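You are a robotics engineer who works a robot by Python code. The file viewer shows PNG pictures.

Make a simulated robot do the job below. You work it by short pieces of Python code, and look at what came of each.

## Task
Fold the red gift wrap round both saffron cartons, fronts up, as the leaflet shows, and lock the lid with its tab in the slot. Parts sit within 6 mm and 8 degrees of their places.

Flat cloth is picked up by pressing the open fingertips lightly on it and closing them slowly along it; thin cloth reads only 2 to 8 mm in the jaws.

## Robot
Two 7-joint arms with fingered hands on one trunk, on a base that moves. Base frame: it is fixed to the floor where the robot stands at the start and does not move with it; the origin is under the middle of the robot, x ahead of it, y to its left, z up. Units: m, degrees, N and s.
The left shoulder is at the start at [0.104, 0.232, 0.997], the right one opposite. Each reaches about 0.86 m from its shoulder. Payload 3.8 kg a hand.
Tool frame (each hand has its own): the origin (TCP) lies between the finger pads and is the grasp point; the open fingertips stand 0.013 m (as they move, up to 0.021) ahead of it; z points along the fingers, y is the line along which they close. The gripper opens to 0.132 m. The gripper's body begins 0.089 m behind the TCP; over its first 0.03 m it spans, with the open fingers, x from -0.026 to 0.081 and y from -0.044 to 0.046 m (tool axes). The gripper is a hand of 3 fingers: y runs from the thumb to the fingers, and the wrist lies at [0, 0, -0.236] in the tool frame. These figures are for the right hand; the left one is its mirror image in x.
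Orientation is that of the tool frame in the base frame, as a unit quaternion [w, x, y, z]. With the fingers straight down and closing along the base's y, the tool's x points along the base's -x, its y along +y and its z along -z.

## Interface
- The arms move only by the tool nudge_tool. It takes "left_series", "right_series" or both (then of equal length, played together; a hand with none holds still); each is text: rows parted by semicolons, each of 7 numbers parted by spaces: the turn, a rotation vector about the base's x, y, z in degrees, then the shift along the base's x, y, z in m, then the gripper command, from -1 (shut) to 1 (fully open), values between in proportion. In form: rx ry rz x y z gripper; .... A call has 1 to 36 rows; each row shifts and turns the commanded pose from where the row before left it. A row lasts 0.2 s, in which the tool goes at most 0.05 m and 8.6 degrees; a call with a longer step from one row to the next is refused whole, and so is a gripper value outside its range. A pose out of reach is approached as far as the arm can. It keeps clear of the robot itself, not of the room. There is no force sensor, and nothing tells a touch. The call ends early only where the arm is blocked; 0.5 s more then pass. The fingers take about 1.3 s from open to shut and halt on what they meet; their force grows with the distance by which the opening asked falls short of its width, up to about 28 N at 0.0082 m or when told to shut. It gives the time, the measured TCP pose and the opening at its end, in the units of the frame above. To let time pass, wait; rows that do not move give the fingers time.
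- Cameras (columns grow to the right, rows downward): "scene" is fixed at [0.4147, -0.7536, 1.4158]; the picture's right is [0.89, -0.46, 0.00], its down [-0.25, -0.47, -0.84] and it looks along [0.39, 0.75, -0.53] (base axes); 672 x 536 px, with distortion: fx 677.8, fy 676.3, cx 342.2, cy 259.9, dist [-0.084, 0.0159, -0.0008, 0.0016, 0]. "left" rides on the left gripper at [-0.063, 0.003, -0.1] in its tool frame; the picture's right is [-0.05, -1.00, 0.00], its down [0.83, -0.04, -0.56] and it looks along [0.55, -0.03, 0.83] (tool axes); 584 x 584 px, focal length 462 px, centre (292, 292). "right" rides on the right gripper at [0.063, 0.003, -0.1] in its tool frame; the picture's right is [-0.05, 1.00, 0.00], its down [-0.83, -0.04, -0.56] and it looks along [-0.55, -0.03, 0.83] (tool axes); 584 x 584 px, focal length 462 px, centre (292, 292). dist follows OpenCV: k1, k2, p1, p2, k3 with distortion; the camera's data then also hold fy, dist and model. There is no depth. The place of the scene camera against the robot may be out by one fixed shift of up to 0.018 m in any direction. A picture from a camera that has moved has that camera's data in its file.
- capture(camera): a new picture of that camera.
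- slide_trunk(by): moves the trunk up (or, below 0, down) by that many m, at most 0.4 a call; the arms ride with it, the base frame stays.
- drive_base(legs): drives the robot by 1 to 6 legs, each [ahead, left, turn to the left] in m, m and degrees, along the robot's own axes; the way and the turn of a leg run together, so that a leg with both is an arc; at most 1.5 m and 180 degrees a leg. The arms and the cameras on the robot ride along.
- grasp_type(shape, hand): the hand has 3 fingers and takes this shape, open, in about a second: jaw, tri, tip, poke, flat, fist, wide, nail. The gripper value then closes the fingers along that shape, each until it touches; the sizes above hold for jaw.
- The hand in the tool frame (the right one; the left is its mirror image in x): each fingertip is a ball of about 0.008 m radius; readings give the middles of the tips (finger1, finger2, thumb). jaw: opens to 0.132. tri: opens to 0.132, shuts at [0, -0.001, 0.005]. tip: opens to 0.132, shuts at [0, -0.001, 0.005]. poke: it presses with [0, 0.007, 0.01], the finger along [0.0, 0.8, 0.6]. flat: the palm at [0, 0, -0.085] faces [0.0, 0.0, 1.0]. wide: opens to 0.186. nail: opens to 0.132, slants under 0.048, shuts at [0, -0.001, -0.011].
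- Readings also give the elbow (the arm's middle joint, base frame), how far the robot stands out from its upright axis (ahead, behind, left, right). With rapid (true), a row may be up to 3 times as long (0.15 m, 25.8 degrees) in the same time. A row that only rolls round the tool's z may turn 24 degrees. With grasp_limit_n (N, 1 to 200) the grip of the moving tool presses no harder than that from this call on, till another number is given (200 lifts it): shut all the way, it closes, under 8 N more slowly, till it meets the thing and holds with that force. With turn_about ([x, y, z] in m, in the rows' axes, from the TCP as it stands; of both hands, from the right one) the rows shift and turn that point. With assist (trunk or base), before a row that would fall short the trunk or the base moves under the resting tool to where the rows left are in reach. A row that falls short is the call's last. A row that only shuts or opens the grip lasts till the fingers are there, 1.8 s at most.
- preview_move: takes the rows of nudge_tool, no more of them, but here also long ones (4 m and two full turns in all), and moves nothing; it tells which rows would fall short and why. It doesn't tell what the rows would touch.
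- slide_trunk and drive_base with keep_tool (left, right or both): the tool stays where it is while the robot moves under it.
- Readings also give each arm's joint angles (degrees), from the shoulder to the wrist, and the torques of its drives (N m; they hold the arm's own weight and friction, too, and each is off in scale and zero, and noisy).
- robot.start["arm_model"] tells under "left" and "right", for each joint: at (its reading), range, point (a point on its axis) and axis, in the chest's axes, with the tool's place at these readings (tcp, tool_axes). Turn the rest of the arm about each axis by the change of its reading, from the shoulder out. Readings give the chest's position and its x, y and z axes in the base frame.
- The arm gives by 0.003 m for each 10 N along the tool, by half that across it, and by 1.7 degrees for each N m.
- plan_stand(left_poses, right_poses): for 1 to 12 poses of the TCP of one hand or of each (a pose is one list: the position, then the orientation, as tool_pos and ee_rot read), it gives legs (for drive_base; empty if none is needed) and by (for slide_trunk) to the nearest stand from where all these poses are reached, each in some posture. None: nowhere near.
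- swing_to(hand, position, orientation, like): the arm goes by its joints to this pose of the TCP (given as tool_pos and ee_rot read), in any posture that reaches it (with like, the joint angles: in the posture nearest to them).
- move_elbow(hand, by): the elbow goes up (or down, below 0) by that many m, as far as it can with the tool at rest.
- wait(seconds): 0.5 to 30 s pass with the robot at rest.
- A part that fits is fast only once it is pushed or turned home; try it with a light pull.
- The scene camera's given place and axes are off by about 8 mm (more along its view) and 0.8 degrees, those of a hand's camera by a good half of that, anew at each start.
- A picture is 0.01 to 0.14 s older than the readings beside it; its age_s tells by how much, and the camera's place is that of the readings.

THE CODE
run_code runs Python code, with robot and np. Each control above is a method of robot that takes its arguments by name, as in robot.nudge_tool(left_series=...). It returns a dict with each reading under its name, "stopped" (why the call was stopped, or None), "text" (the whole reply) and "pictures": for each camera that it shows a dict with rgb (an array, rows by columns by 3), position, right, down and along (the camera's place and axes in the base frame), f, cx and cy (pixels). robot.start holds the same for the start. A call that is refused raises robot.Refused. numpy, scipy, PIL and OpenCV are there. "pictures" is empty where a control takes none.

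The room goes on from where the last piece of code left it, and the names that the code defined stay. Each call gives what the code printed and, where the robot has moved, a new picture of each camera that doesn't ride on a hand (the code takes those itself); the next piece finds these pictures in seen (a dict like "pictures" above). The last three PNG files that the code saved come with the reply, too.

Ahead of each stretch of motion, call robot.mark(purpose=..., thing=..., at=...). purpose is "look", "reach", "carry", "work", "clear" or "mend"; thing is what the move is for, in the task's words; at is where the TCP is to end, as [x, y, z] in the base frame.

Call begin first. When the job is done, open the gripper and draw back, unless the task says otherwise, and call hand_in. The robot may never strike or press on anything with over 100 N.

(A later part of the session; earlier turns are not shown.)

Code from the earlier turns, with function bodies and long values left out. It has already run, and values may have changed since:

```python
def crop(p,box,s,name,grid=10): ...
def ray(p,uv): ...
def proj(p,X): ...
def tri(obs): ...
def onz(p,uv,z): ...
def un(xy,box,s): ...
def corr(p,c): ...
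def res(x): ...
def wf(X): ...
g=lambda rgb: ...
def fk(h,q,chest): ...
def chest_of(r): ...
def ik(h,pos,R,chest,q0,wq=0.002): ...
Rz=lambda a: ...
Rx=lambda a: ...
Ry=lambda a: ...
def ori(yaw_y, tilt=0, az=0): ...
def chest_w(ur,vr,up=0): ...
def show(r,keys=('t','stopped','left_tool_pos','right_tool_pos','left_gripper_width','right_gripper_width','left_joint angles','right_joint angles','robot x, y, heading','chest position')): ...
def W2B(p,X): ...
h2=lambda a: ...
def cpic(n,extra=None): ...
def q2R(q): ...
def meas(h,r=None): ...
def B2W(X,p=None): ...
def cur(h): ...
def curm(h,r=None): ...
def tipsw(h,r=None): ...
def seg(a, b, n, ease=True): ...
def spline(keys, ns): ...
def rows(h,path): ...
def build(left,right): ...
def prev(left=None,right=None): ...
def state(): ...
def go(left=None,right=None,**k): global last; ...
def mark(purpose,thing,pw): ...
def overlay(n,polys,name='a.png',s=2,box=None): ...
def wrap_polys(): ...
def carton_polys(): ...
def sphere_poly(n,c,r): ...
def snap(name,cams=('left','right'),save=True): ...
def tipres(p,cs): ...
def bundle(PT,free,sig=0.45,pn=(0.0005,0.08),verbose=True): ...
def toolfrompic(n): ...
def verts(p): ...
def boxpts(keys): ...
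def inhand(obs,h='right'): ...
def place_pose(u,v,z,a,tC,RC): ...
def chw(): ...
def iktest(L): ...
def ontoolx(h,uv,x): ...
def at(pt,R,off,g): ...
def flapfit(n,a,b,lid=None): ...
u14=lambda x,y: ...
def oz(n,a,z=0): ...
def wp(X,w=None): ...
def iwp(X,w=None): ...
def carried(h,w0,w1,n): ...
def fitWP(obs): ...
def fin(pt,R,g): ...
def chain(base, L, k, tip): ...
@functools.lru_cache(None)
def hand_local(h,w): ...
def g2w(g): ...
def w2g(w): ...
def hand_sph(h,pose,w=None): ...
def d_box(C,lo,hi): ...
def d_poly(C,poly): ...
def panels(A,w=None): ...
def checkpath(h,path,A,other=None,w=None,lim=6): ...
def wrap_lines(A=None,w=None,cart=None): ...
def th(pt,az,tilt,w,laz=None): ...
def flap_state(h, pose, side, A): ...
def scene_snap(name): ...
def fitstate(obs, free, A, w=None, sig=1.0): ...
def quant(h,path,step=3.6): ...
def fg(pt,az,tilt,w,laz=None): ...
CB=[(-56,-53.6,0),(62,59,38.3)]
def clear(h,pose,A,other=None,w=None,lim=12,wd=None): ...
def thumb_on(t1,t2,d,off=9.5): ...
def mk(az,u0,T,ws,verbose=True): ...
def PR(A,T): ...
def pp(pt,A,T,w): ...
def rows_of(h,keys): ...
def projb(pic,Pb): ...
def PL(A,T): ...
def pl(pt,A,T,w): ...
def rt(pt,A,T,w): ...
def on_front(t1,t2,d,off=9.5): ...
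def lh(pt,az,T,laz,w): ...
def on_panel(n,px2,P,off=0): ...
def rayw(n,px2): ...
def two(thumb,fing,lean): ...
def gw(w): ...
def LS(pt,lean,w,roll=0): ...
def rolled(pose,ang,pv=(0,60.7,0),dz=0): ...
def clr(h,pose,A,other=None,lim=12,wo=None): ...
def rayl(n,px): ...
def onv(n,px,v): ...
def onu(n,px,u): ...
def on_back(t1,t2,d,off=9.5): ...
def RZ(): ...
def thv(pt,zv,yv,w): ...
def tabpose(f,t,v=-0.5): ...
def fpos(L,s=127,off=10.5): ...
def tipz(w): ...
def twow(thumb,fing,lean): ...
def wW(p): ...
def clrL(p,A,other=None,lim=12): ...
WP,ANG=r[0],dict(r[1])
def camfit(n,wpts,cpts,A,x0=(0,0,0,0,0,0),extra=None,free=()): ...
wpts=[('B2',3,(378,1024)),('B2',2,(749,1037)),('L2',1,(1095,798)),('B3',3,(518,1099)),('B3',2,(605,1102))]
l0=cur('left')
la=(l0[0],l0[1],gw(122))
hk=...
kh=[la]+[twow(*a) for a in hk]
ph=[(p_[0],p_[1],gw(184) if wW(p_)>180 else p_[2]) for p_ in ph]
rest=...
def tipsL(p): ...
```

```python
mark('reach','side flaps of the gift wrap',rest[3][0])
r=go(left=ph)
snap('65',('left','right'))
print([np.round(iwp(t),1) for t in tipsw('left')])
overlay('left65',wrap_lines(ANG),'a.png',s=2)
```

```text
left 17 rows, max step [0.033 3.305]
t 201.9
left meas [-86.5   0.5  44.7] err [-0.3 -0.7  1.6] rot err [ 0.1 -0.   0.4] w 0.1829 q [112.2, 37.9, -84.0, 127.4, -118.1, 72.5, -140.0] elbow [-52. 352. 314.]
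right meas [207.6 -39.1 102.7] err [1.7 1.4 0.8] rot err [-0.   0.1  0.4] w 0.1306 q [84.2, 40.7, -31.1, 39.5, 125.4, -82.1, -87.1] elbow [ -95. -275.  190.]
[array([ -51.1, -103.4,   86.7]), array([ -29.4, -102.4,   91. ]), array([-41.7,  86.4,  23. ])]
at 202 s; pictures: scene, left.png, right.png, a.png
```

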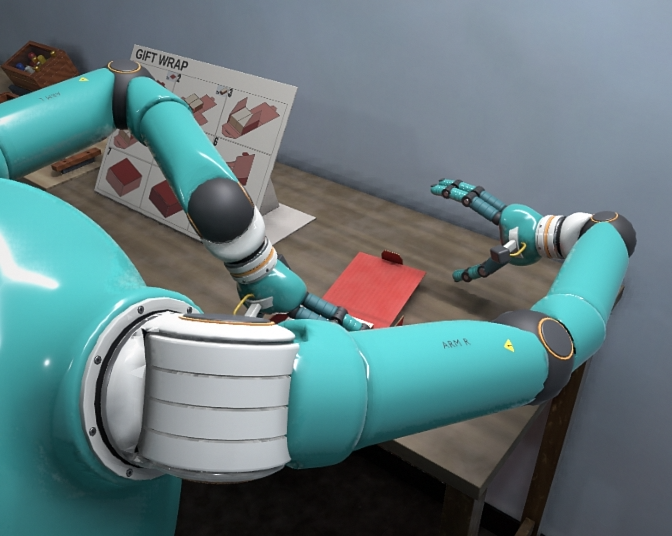

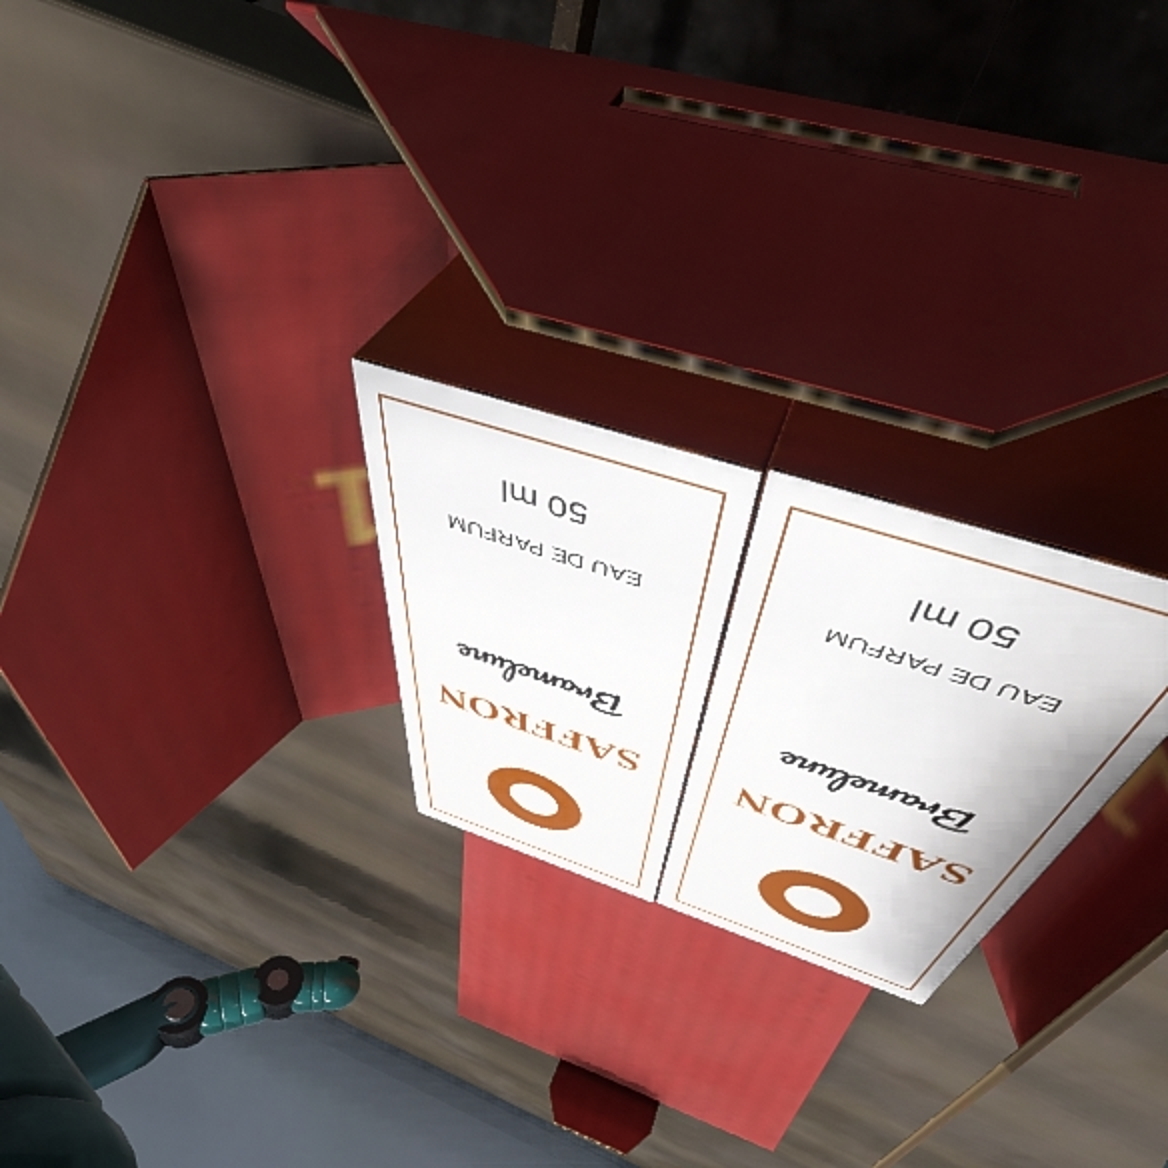

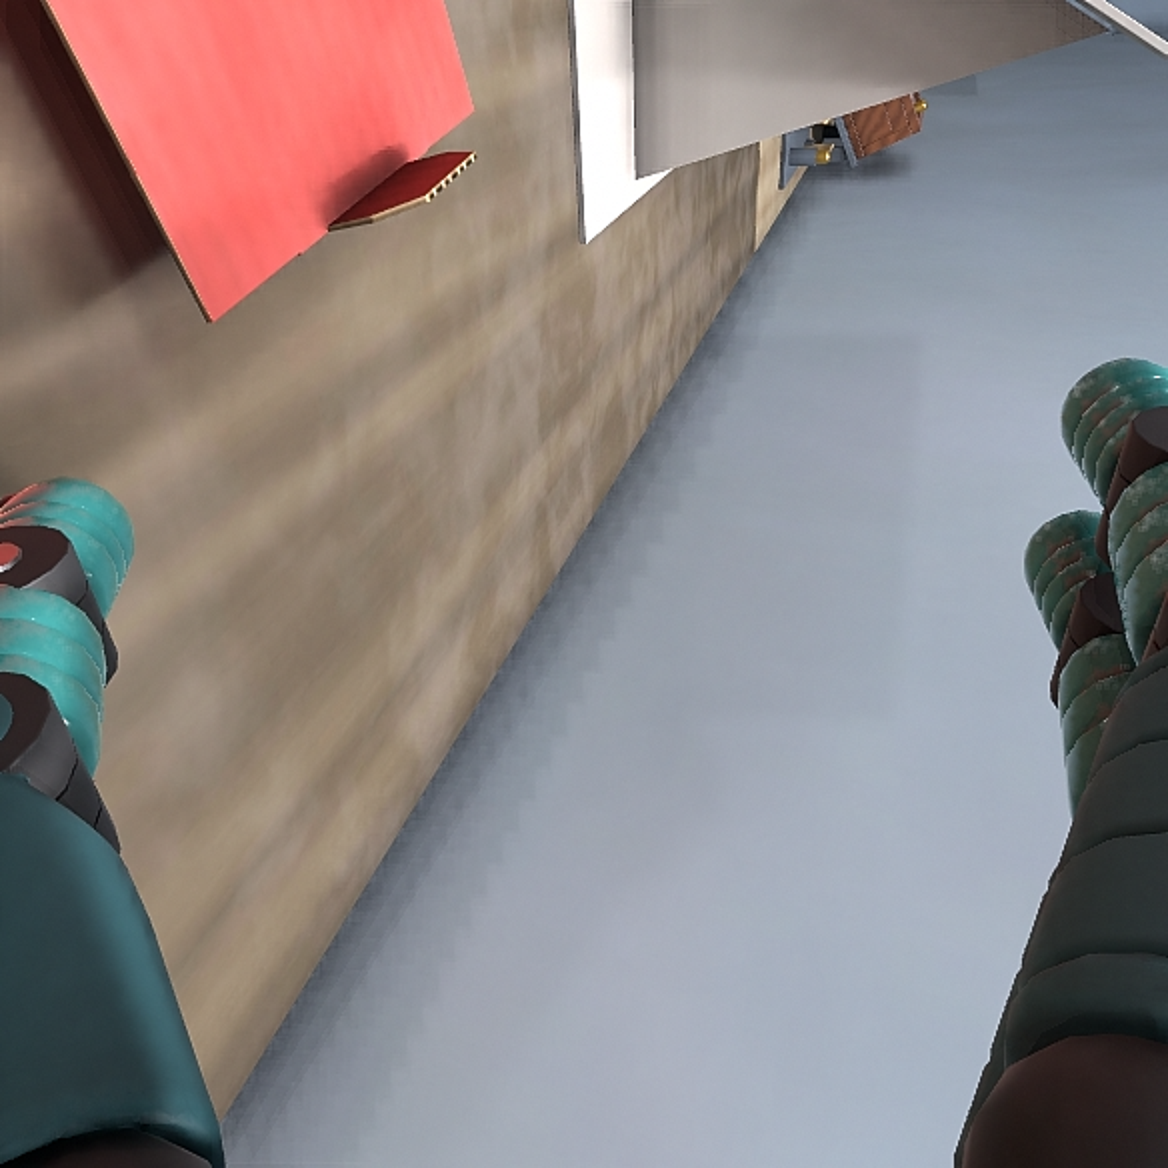

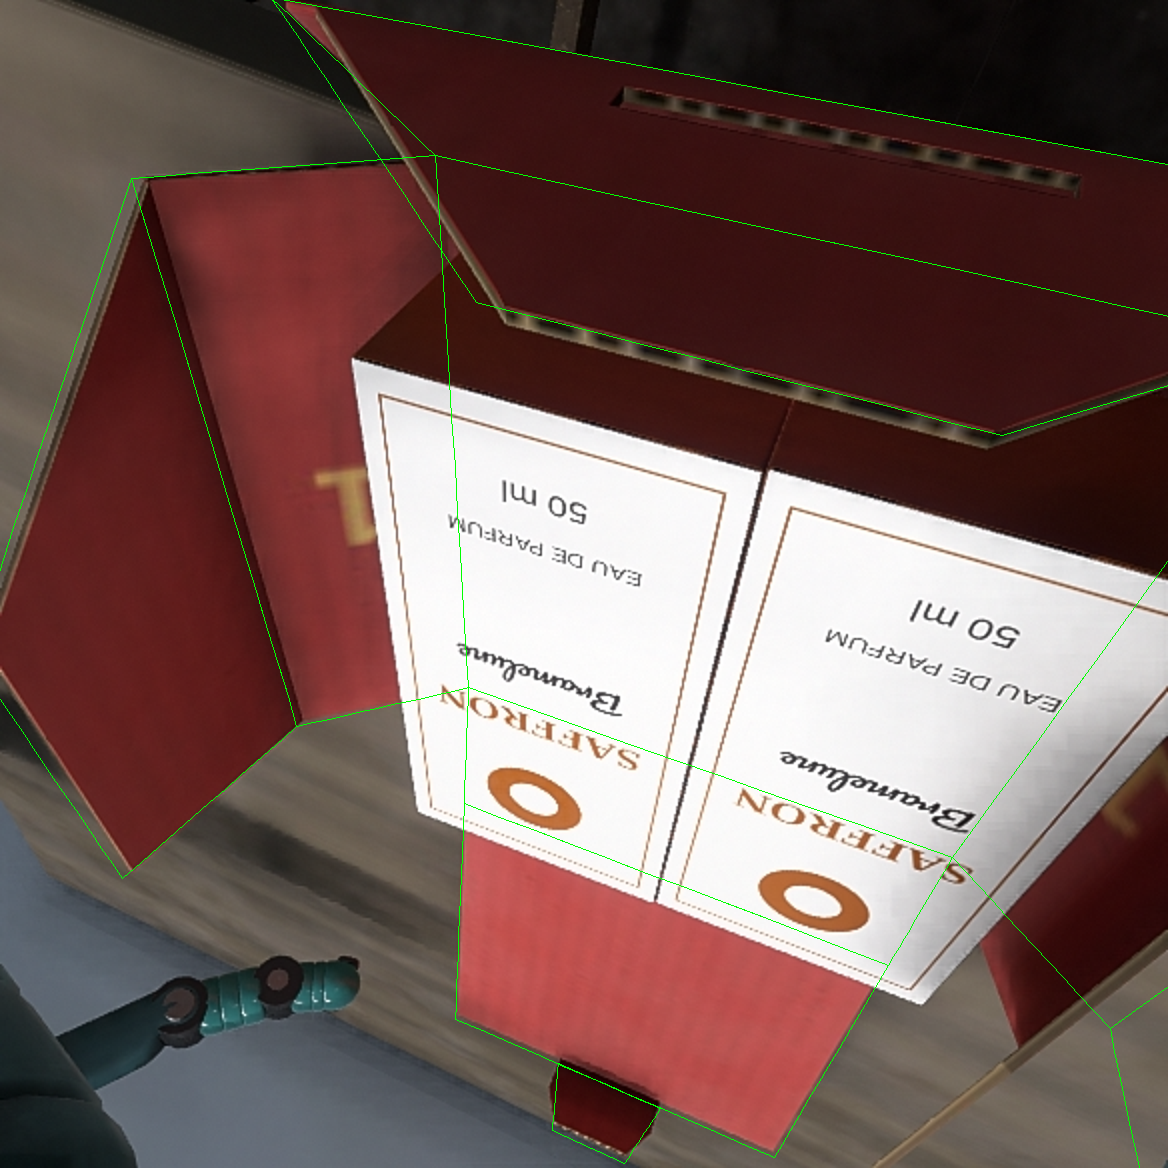

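```python
mark('work','side flaps of the gift wrap',rest[-1][0])
pa=list(rest)+[(rest[-1][0],rest[-1][1],gw(90))]
r=go(left=pa)
snap('66',('left',))
print([np.round(iwp(t),1) for t in tipsw('left')])
A1=dict(ANG);A1.update(L1=90,R1=90,L2=50,R2=50)
overlay('left66',wrap_lines(A1),'a.png',s=2)
```

```text
left 11 rows, max step [0.012 5.489]
t 205.0
left meas [-94.   14.4  45.6] err [-0.4  0.4  3.9] rot err [ 0.1 -0.4  0.5] w 0.148 q [125.7, 14.7, -96.8, 124.5, -120.8, 100.0, -121.1] elbow [-69. 211. 347.]
right meas [207.4 -39.2 102.8] err [1.5 1.3 0.9] rot err [-0.   0.   0.4] w 0.1306 q [84.2, 40.6, -31.1, 39.5, 125.4, -82.1, -87.2] elbow [ -95. -275.  190.]
[array([-54.1, -83.5,  42.6]), array([-32. , -72.2,  52.8]), array([-46.5,  87.5,  43.9])]
at 205 s; pictures: scene, left.png, a.png
```

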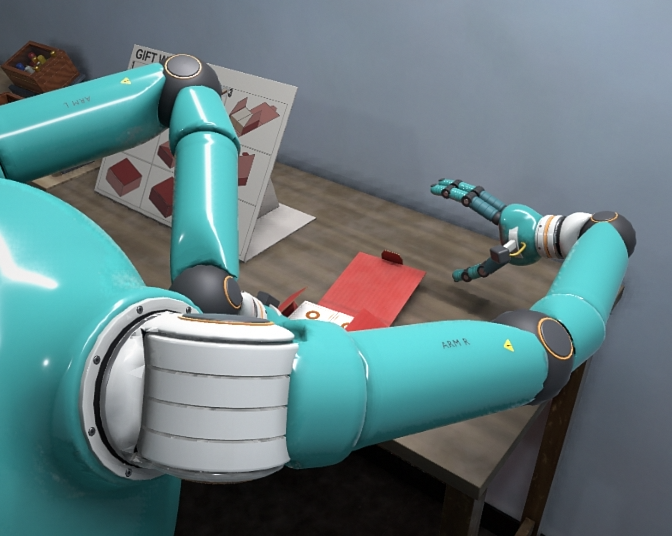

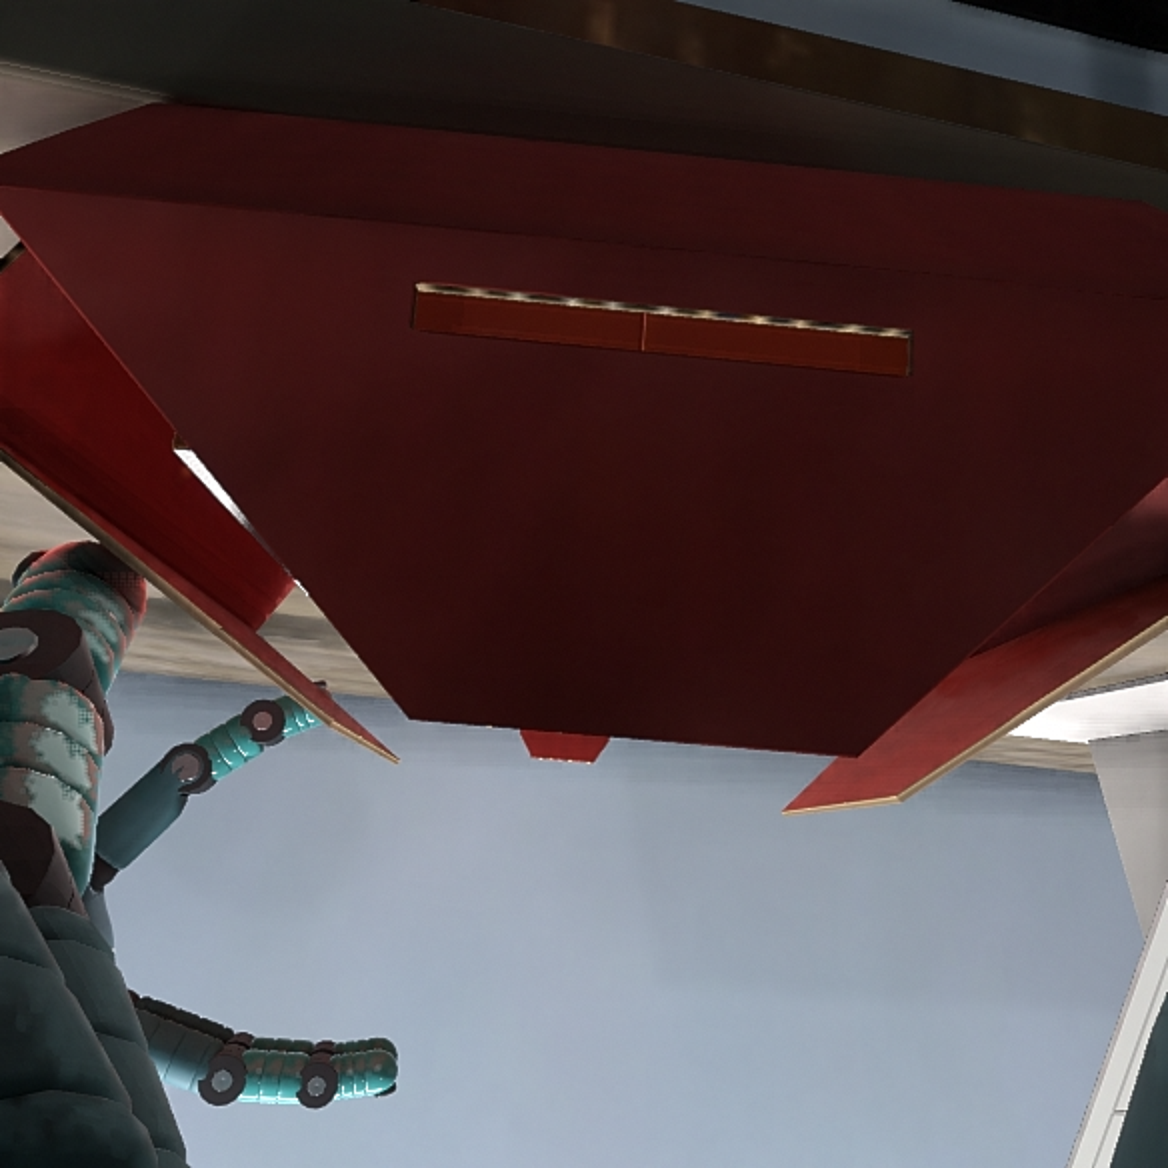

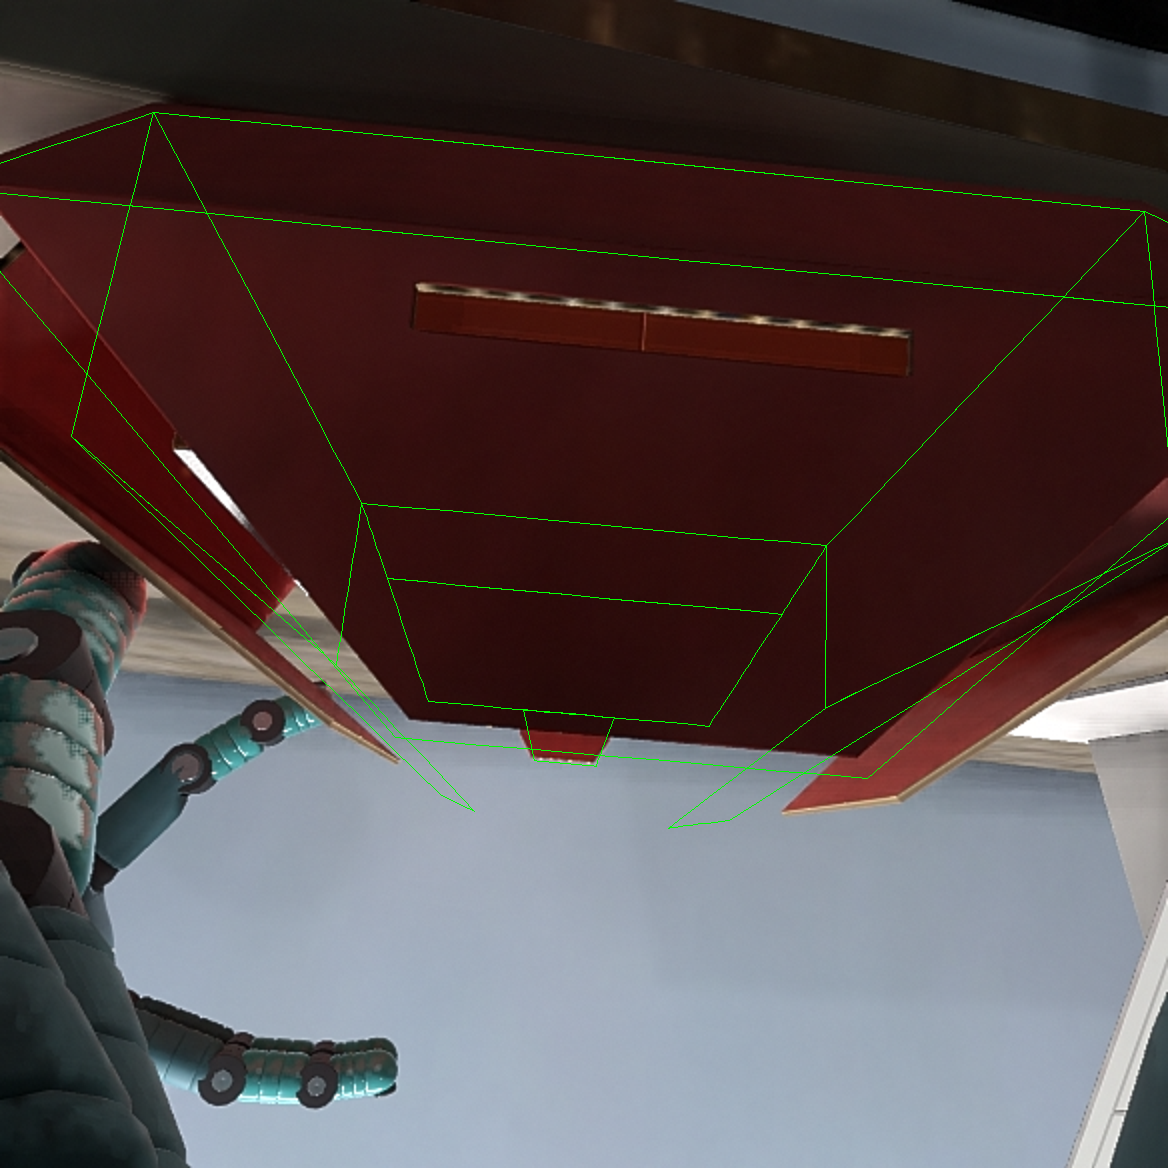

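```python
last=robot.wait(seconds=1.0); state()
snap('67',('left',))
print([np.round(iwp(t),1) for t in tipsw('left')])
```

```text
left meas [-94.2  14.1  46.1] err [-0.5  0.   4.4] rot err [ 0.  -0.4  0.5] w 0.1444 q [125.7, 14.7, -96.7, 124.6, -120.8, 100.1, -121.0] elbow [-69. 211. 347.]
right meas [207.3 -39.2 102.9] err [1.4 1.3 1. ] rot err [-0.   0.   0.4] w 0.1306 q [84.2, 40.6, -31.1, 39.5, 125.4, -82.1, -87.2] elbow [ -95. -275.  190.]
[array([-53.3, -83.2,  42.9]), array([-31.1, -70.5,  52.5]), array([-46.3,  87.1,  43.1])]
at 207 s; pictures: scene, left.png
```

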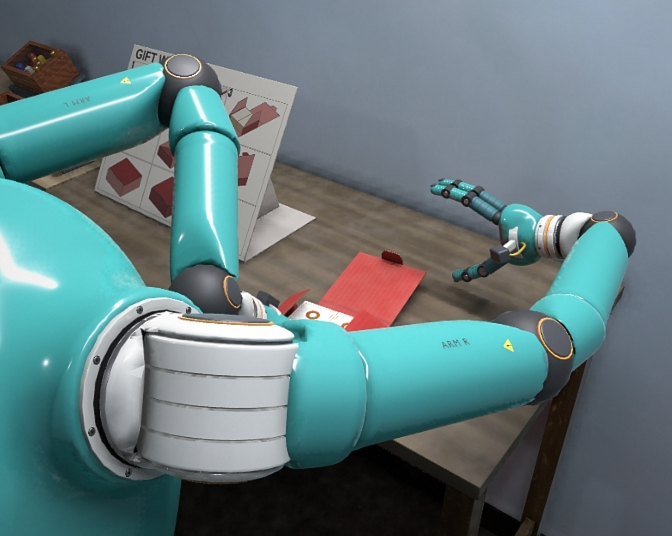

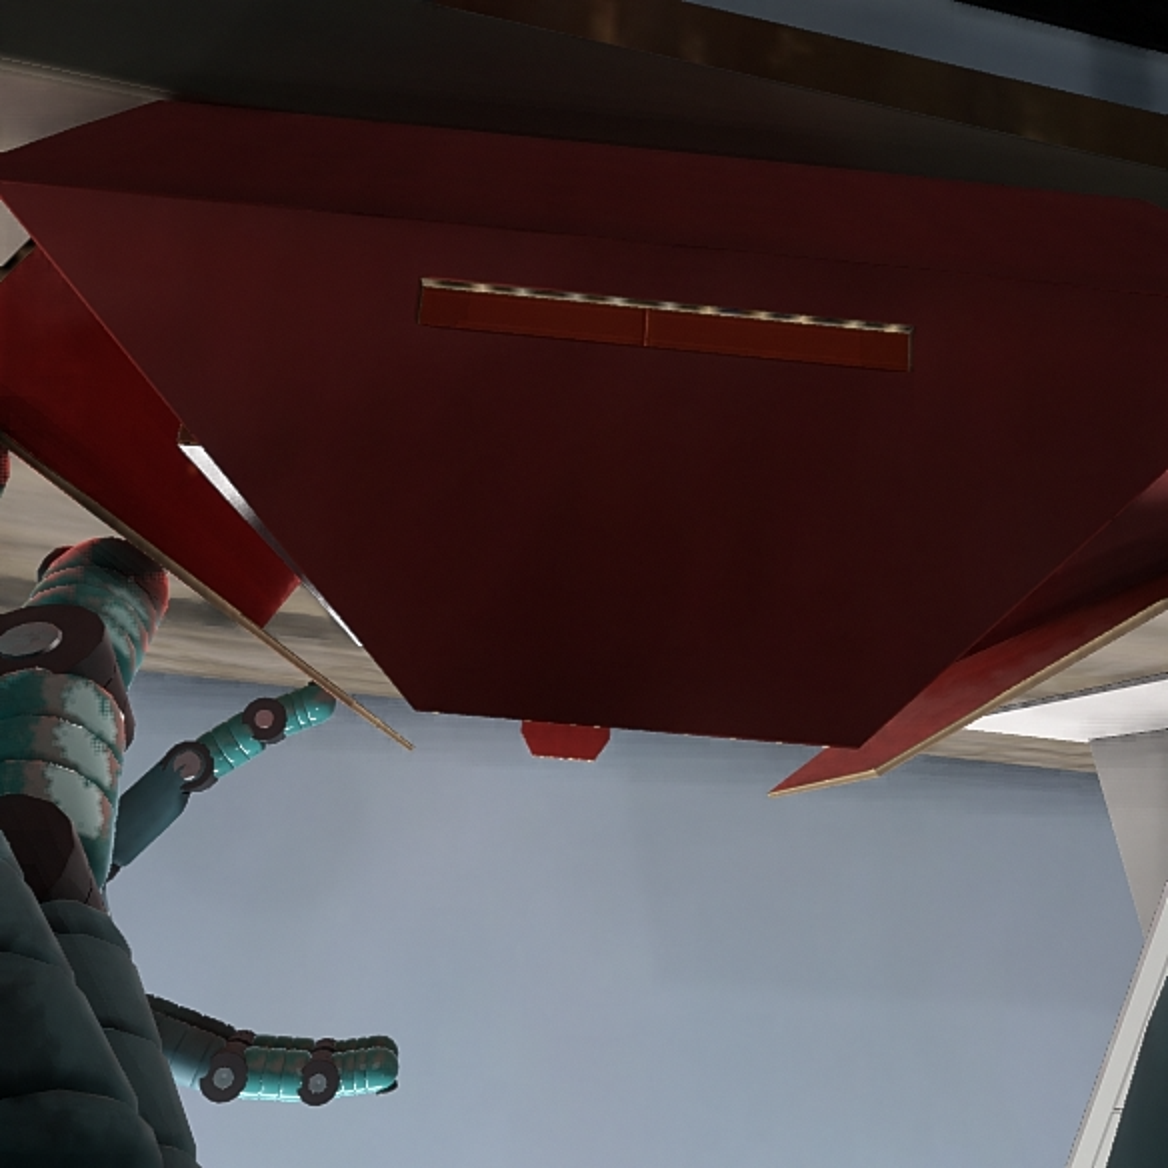

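```python
obs=[('left67','R2',2,(413,748)),('left67','R2',1,(264,626)),('left67','L2',2,(768,796)),('left67','L2',3,(878,772)),('left67','F2',2,(858,747)),('left67','F2',3,(415,710)),('left67','F1',0,(163,101)),('left67','B3',3,(535,757)),('left67','B3',2,(597,760))]
A1=dict(ANG);A1.update(L1=70,R1=70,L2=65,R2=65)
w_,A1=fitstate(obs,['L1','L2','R1','R2','F1','F2','B1'],A1)
P=panels(A1,w_)
for k in ('L2','R2','F2'): print(k,np.round(iwp(P[k]),1))
print({k:v for k,v in last.items() if 'grip' in k or 'finger' in k})
print(last['text'][:1500])
```

```text
WP [-49.3  19.3   7.6] {'L1': 57.1, 'L2': 83.8, 'R1': 61.4, 'R2': 86.6, 'F1': 49.0, 'F2': 52.0, 'B1': 8.8} res [ 0.3  0.3 -1.5  1.3  0.8 -0.6 -0.5  0.4  0.   0.6  0.2 -0.6 -0.1  0.   0.3 -0.6  0.3  0.6]
L2 [[-65.1  83.7  35.5]
 [ 66.4  83.9  35.5]
 [ 58.4  45.3  66.8]
 [-13.1  45.2  66.8]]
R2 [[-64.9 -79.9  37.1]
 [ 66.6 -79.7  37.1]
 [ 58.5 -37.6  63.4]
 [-13.  -37.7  63.4]]
F2 [[-93.3 -59.6  32.6]
 [-93.4  60.7  32.6]
 [-85.7  18.1  72.3]
 [-85.6 -17.   72.3]]
{'left_gripper_width': 0.1444, 'left_fingertips': [[-0.012, 0.0842, -0.0006], [0.0116, 0.0721, 0.0061], [-0.0001, -0.0859, -0.0017]], 'right_gripper_width': 0.1306, 'right_fingertips': [[0.012, 0.0729, 0.0054], [-0.0111, 0.0735, 0.0053], [-0.0001, -0.0736, 0.0044]]}
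t: 206.7
left_tool_pos: [0.6906, -0.1229, 0.8261]
left_ee_rot: [-0.076, 0.897, 0.274, 0.338]
left_gripper_width: 0.1444
left_shape: wide
left_fingertips: [[-0.012, 0.0842, -0.0006], [0.0116, 0.0721, 0.0061], [-0.0001, -0.0859, -0.0017]]
left_joint angles: [125.7, 14.7, -96.7, 124.6, -120.8, 100.1, -121.0]
left_joint torques: [15.8, 4.21, 3.21, -0.34, -0.23, -0.11, 0.03]
left_elbow: [0.6306, 0.0661, 1.1271]
right_tool_pos: [0.9863, -0.0436, 0.8829]
right_ee_rot: [-0.121, -0.166, 0.792, 0.575]
right_gripper_width: 0.1306
right_shape: jaw
right_fingertips: [[0.012, 0.0729, 0.0054], [-0.0111, 0.0735, 0.0053], [-0.0001, -0.0736, 0.0044]]
right_joint angles: [84.2, 40.6, -31.1, 39.5, 125.4, -82.1, -87.2]
right_joint torques: [12.79, 11.21, 2.73, 2.11, 0.84, -0.05, 0.0]
right_elbow: [0.8123, -0.3856, 0.9697]
trunk travel left (down, up): [-0.382, 0.1]
robot x, y, heading: [0.3319, -0.2236, 24.7]
stands out: [0.705, 0.28, 0.309, 0.421]
chest position: [0.3675, -0.208, 1.0814]
chest axes: [[0.8167, 0.3753, -0.4384], [-0.4176, 0.9086, 0.0], [0.3983, 0.1831, 0.8988]]
at 207 s; pictures: none, as the robot has not moved
```

```python
WP=np.array(w_); y=WP[2]; ANG=dict(A1)
c=cur('left')
tgt=(c[0]+[0,0,10],c[1],gw(120))
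mark('work','side flaps of the gift wrap',tgt[0])
pa=[(p[0],p[1],gw(120)) for p in seg(c,tgt,4)]+[tgt]*6
r=go(left=pa)
snap('68',('left',))
print([np.round(iwp(t),1) for t in tipsw('left')])
```

```text
left 10 rows, max step [0.003 0.   ]
t 208.7
left meas [-94.2  15.2  55.2] err [-0.6  1.2  3.5] rot err [-0.1 -0.4  0.4] w 0.125 q [128.5, 15.2, -97.0, 125.2, -118.6, 98.3, -120.3] elbow [-68. 208. 362.]
right meas [207.2 -39.1 102.8] err [1.3 1.4 0.9] rot err [-0.   0.   0.4] w 0.1306 q [84.1, 40.6, -31.1, 39.3, 125.4, -82.1, -87.3] elbow [ -96. -276.  193.]
[array([-50.4, -70.3,  47.4]), array([-31.1, -58.9,  61.5]), array([-43.4,  76.1,  48.8])]
at 209 s; pictures: scene, left.png
```

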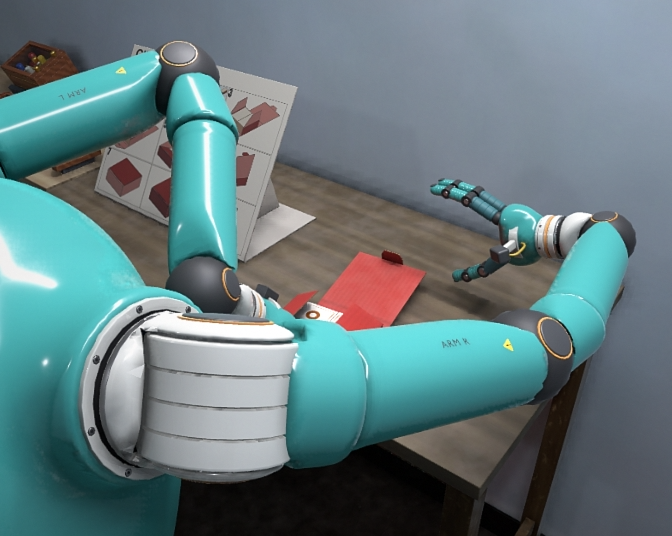

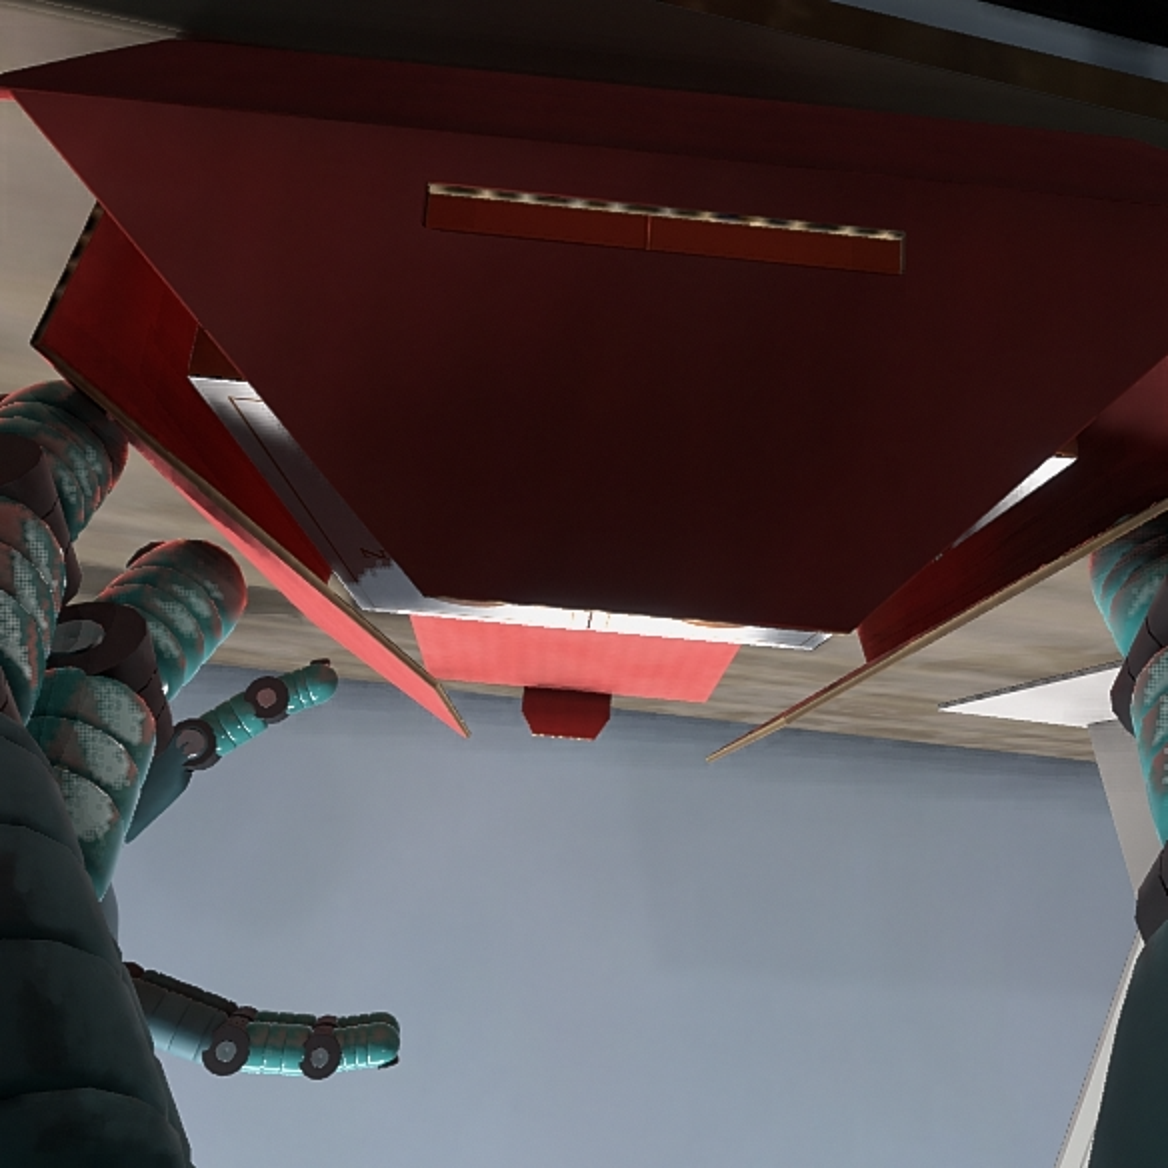

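```python
obs=[('left68','R2',2,(469,737)),('left68','R2',3,(436,682)),('left68','R2',0,(33,344)),('left68','R2',1,(330,582)),('left68','L2',2,(707,761)),('left68','L2',3,(786,721)),('left68','L2',1,(865,663)),('left68','F2',2,(853,632)),('left68','F2',3,(425,596)),('left68','F1',0,(178,39)),('left68','B3',3,(533,735)),('left68','B3',2,(595,739)),('left68','B2',3,(428,679)),('left68','B2',2,(707,702))]
A1=dict(ANG);A1.update(L1=75,R1=80,L2=65,R2=65)
w_,A1=fitstate(obs,['L1','L2','R1','R2','F1','F2','B1'],A1)
P=panels(A1,w_)
for k in ('L2','R2','F2'): print(k,np.round(iwp(P[k]),1))
A2=dict(A1);A2.update(L1=90,R1=90,L2=50,R2=50)
for lean in (30,35,40):
    for zt,zf in ((19,19),(24,22),(28,24)):
        p=twow((-41,68,zt),(-41,-67,zf),lean)
        print(lean,zt,zf,clrL(p,A2,lim=10))
```

```text
WP [-49.3  19.6   7.4] {'L1': 75.5, 'L2': 68.3, 'R1': 80.6, 'R2': 66.0, 'F1': 48.8, 'F2': 50.6, 'B1': 10.2} res [-0.3 -3.1 -1.2  1.   3.5 -4.4 -6.2 13.5  0.3 -1.6 -0.7  1.4  0.3 -3.  -0.2  1.  -0.1 -1.  -0.3  0.1  1.1  0.2  0.9  1.   1.3 -1.   1.   0.2]
L2 [[-65.5  71.2  40.9]
 [ 66.   70.8  40.9]
 [ 57.8  30.8  70.3]
 [-13.6  31.   70.3]]
R2 [[-65.9 -66.6  41.7]
 [ 65.6 -67.   41.7]
 [ 57.7 -25.5  69.1]
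 [-13.8 -25.3  69.1]]
F2 [[-94.4 -59.6  32.6]
 [-94.   60.7  32.6]
 [-87.5  18.   72.4]
 [-87.6 -17.   72.4]]
30 19 19 {'table': (4.8, 'finger'), 'cartons': (0.4, 'thumb'), 'base': (5.4, 'finger'), 'L1': (-2.5, 'thumb'), 'L2': (-2.5, 'thumb'), 'R1': (-2.6, 'finger'), 'R2': (-2.6, 'finger')}
30 24 22 {'table': (7.8, 'finger'), 'cartons': (0.9, 'thumb'), 'base': (8.1, 'finger'), 'L1': (-2.1, 'thumb'), 'L2': (-2.1, 'thumb'), 'R1': (-2.3, 'finger'), 'R2': (-1.8, 'finger')}
30 28 24 {'table': (9.8, 'finger'), 'cartons': (1.1, 'thumb'), 'base': (9.9, 'finger'), 'L1': (-1.5, 'thumb'), 'L2': (-1.5, 'thumb'), 'R1': (-2.4, 'finger'), 'R2': (-0.9, 'finger')}
35 19 19 {'table': (3.9, 'finger'), 'cartons': (0.4, 'thumb'), 'base': (4.6, 'finger'), 'L1': (-2.6, 'thumb'), 'L2': (-2.6, 'thumb'), 'R1': (-2.2, 'finger'), 'R2': (-1.3, 'finger'), 'F2': (8.8, 'finger')}
35 24 22 {'table': (6.9, 'finger'), 'cartons': (0.6, 'thumb'), 'base': (7.3, 'finger'), 'L1': (-2.1, 'thumb'), 'L2': (-2.1, 'thumb'), 'R1': (-2.3, 'finger'), 'R2': (-1.5, 'finger')}
35 28 24 {'table': (8.9, 'finger'), 'cartons': (1.2, 'thumb'), 'base': (9.1, 'finger'), 'L1': (-1.7, 'thumb'), 'L2': (-1.7, 'thumb'), 'R1': (-2.4, 'finger'), 'R2': (-1.0, 'finger')}
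40 19 19 {'table': (3.1, 'finger'), 'cartons': (0.4, 'thumb'), 'base': (4.0, 'finger'), 'L1': (-2.6, 'thumb'), 'L2': (-2.6, 'thumb'), 'R1': (-2.2, 'finger'), 'R2': (-0.1, 'finger'), 'F2': (5.4, 'finger')}
40 24 22 {'table': (6.1, 'finger'), 'cartons': (0.3, 'thumb'), 'base': (6.5, 'finger'), 'L1': (-2.2, 'thumb'), 'L2': (-2.2, 'thumb'), 'R1': (-2.3, 'finger'), 'R2': (-0.3, 'finger'), 'F2': (8.2, 'finger')}
40 28 24 {'table': (8.1, 'finger'), 'cartons': (1.0, 'thumb'), 'base': (8.3, 'finger'), 'L1': (-2.0, 'thumb'), 'L2': (-2.0, 'thumb'), 'R1': (-2.4, 'finger'), 'R2': (-0.4, 'finger')}
at 209 s; pictures: none, as the robot has not moved
```

```python
WP=np.array(w_); y=WP[2]; ANG=dict(A1)
Lp=(curm('left')[0],curm('left')[1],gw(125))
keys=[(10,0,107,82,74),(25,10,97,84,78),(40,25,88,88,82),(52,42,82,92,85),(62,55,80,95,86),(68,67,80,95,86),(74,71,82,95,84),(80,70,86,95,82),(85,72,90,95,80),(90,90,90,95,76)]
for t1,t2,d,A,T in keys:
    u,z=on_back(t1,t2,d); p=rt([u,-44,z],A,T,130)
    AA=dict(ANG);AA.update(B1=t1,B2=t2)
    print((t1,t2,d),'alpha',180-t1-t2,np.round([u,z]),clr('right',p,AA,Lp,lim=25,wo=132))
    print('     left:',{k:v for k,v in clrL(Lp,AA,lim=20).items() if k[0]=='B'})
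    iktest([('right','',p[0],p[1])])
```

```text
(10, 0, 107) alpha 170 [219.  17.] {'table': (9.5, 'thumb'), 'B2': (-7.3, 'thumb'), 'B3': (23.6, 'thumb')}
     left: {}
right  [ 76.  40. -30.  57. 124. -72. -81.] 0.0 0.0 [-118. -285.  154.]
(25, 10, 97) alpha 145 [193.  68.] {'B2': (-6.1, 'thumb')}
     left: {}
right  [ 74.  44. -27.  67. 127. -72. -75.] 0.0 0.0 [-130. -310.  156.]
(40, 25, 88) alpha 115 [147. 106.] {'B2': (-2.7, 'thumb')}
     left: {}
right  [ 69.  48. -23.  78. 132. -73. -72.] 0.0 0.0 [-150. -337.  152.]
(52, 42, 82) alpha 86 [ 98. 119.] {'B2': (0.7, 'thumb')}
     left: {}
right  [ 63.  50. -20.  87. 136. -73. -70.] 0.0 0.0 [-174. -358.  141.]
(62, 55, 80) alpha 63 [ 60. 117.] {'B2': (0.7, 'thumb')}
     left: {}
right  [ 58.  52. -18.  94. 138. -74. -70.] 0.0 0.0 [-195. -372.  133.]
(68, 67, 80) alpha 45 [ 33. 106.] {'B2': (0.7, 'thumb')}
     left: {}
right  [ 53.  53. -16.  99. 138. -72. -70.] 0.0 0.0 [-217. -384.  124.]
(74, 71, 82) alpha 35 [ 17. 100.] {'B2': (0.7, 'thumb')}
     left: {}
right  [ 51.  55. -16. 104. 137. -70. -70.] 0.0 0.0 [-228. -394.  126.]
(80, 70, 86) alpha 30 [ 4. 97.] {'R2': (24.7, 'thumb'), 'B2': (0.7, 'thumb')}
     left: {'B2': (17.9, 'finger')}
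right  [ 49.  57. -16. 107. 136. -69. -68.] 0.0 0.0 [-235. -402.  131.]
(85, 72, 90) alpha 23 [-9. 90.] {'R2': (19.0, 'thumb'), 'B2': (0.7, 'thumb'), 'other': (23.4, 'thumb')}
     left: {'B2': (2.0, 'finger')}
right  [ 48.  59. -16. 111. 135. -67. -67.] 0.0 0.0 [-244. -409.  134.]
(90, 90, 90) alpha 0 [-24.  56.] {'cartons': (9.4, 'thumb'), 'R1': (12.8, 'thumb'), 'R2': (-8.0, 'thumb'), 'B2': (0.7, 'thumb'), 'other': (-6.7, 'thumb')}
     left: {'B2': (1.0, 'finger')}
right  [ 45.  60. -19. 113. 131. -65. -69.] 0.0 0.0 [-256. -416.  134.]
at 209 s; pictures: none, as the robot has not moved
```

```python
snap('68',('right',),save=False)
overlay('right68',wrap_lines(ANG),'a.png',s=2,box=(0,0,584,584))
c=cur('right')
K=[c,rt([226,-88,13.5],81,73,130),rt([219,-52,12.5],82,74,130),rt([217,-43,22],82,75,130)]
ns=[3,3,2]
for (t1,t2,d,A,T),n in zip([(25,10,97,84,79),(40,25,88,88,83),(52,42,82,92,85),(62,55,80,95,86)],[3,4,4,3]):
    u,z=on_back(t1,t2,d); K.append(rt([u,-43,z],A,T,130)); ns.append(n)
pr=spline(K,ns); pr=[(p[0],p[1],c[2]) for p in pr]
def thumbR(p):
    w_=g2w(p[2]); return np.round(iwp(p[0]+p[1]@np.array([0,-(w_/2+9.3),4.])),1)
for p in pr: print(thumbR(p),{k:v for k,v in clr('right',p,ANG,None,lim=6).items() if k in('table','B2','B3')})
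out=prev(right=pr)
```

```text
[ 235.8 -104.8   22.3] {}
[230.3 -96.9  16.2] {}
[226.  -88.   13.5] {'table': (5.7, 'thumb')}
[222.9 -75.9  13. ] {'table': (5.2, 'thumb')}
[220.6 -62.   12.7] {'table': (4.9, 'thumb'), 'B2': (5.2, 'thumb')}
[219.  -52.   12.5] {'table': (4.7, 'thumb'), 'B2': (0.6, 'thumb')}
[218.3 -46.2  15.5] {'B2': (-4.4, 'thumb')}
[217. -43.  22.] {'B2': (-8.5, 'thumb')}
[211.9 -42.2  34.2] {'B2': (-1.0, 'thumb')}
[202.7 -42.6  52. ] {}
[192.8 -43.   67.5] {}
[182.5 -43.2  79.2] {}
[171.1 -43.3  90. ] {}
[159.1 -43.2  99.1] {}
[147.1 -43.  105.6] {}
[135.1 -43.2 110.5] {}
[122.9 -43.2 114.9] {}
[110.6 -43.1 117.9] {}
[ 98.1 -43.  119.1] {}
[ 85.4 -43.1 119. ] {}
[ 72.6 -43.1 118.4] {}
[ 59.7 -43.  116.7] {}
right 22 rows, max step [0.021 1.491]
every row is in reach
right fingertips at the last pose, as now bent (base frame): [[0.787, -0.1, 1.044], [0.806, -0.086, 1.044], [0.803, -0.102, 0.897]]
at 209 s; pictures: scene, a.png
```

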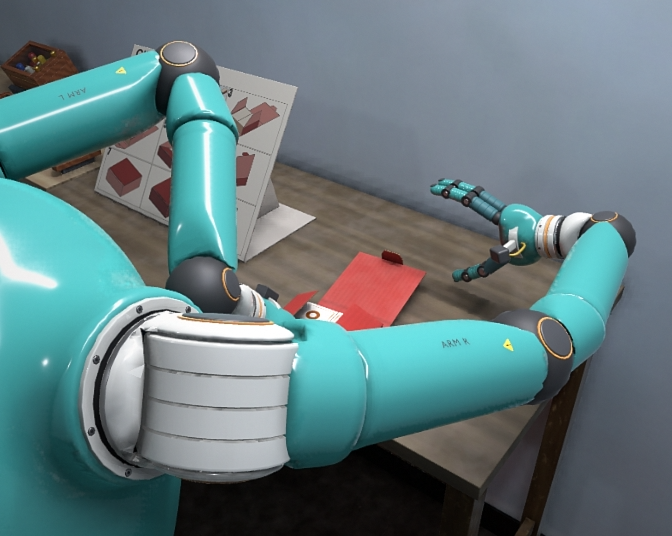

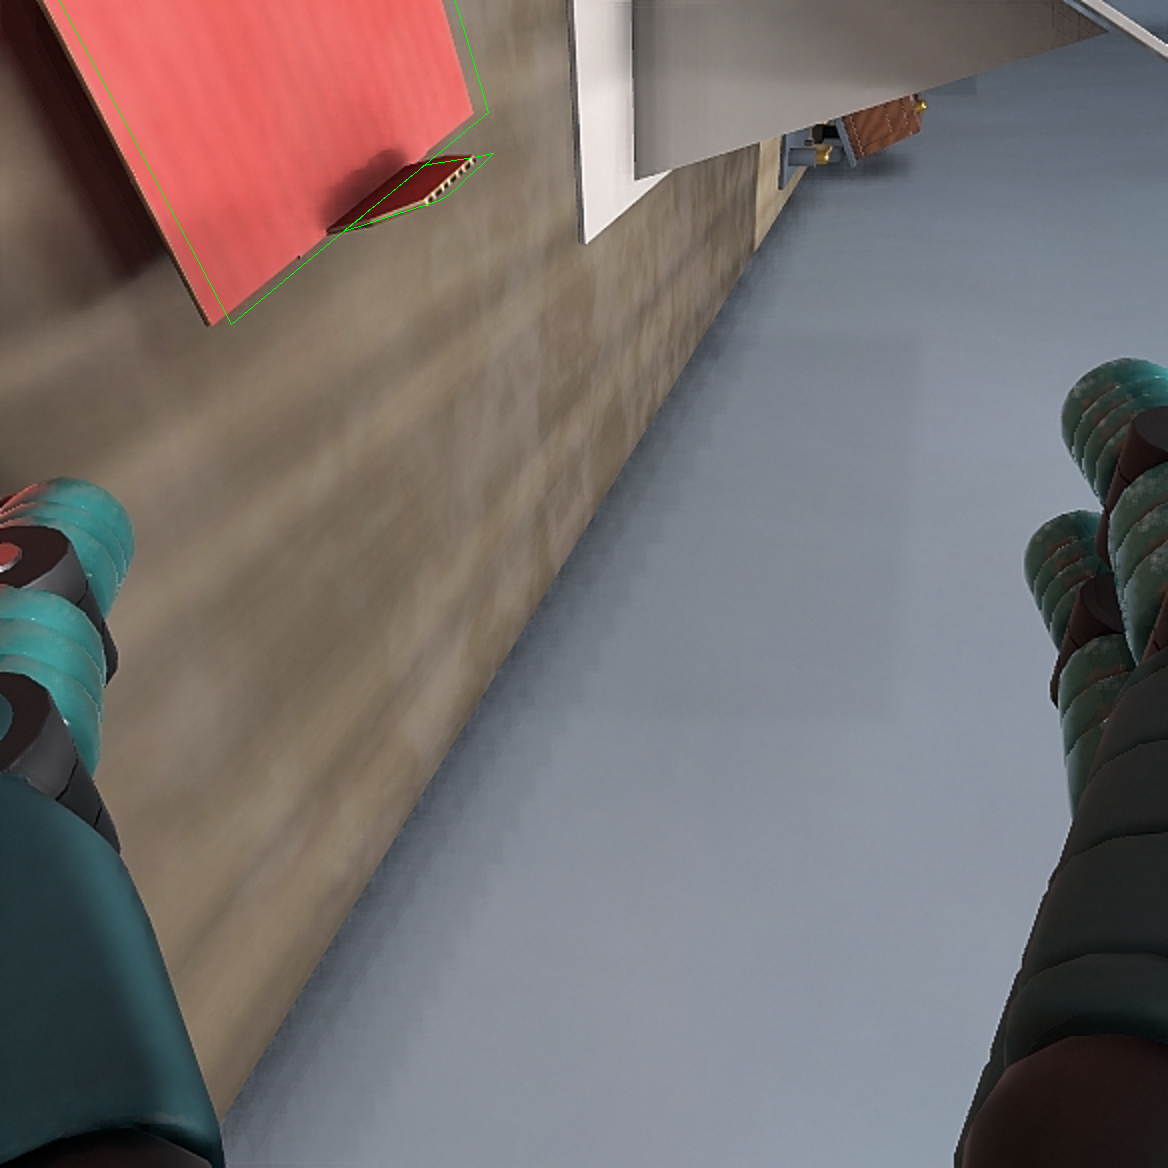

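```python
ANG['B1']=8.6
K[1]=rt([227,-88,12],81,73,130);K[2]=rt([221,-52,11],82,75,130);K[3]=rt([218,-43,21],82,76,130)
pr=spline(K,ns); pr=[(p[0],p[1],c[2]) for p in pr]
mark('work','lid of the gift wrap',pr[-1][0])
r=go(right=pr)
snap('69',('left','right'))
print([np.round(iwp(t),1) for t in tipsw('left')],[np.round(iwp(t),1) for t in tipsw('right')])
```

```text
right 22 rows, max step [0.021 1.414]
t 213.6
left meas [-93.1  14.4  52.4] err [0.5 0.4 0.7] rot err [ 0.1 -0.4  0.5] w 0.1072 q [128.3, 15.1, -97.3, 124.9, -118.8, 98.2, -120.4] elbow [-70. 205. 358.]
right meas [ 16.1 -13.8 192.7] err [0.9 0.4 1.6] rot err [-0.1  0.   0.4] w 0.1309 q [59.3, 52.8, -19.2, 93.6, 139.3, -73.2, -71.0] elbow [-190. -376.  139.]
[array([-48.4, -63.3,  42.8]), array([-30.8, -53.7,  57.7]), array([-41.8,  64.3,  45.4])] [array([ 47.6, -32.1, 265. ]), array([ 70.6, -30. , 265.6]), array([ 60.7, -42.4, 119. ])]
at 214 s; pictures: scene, left.png, right.png
```

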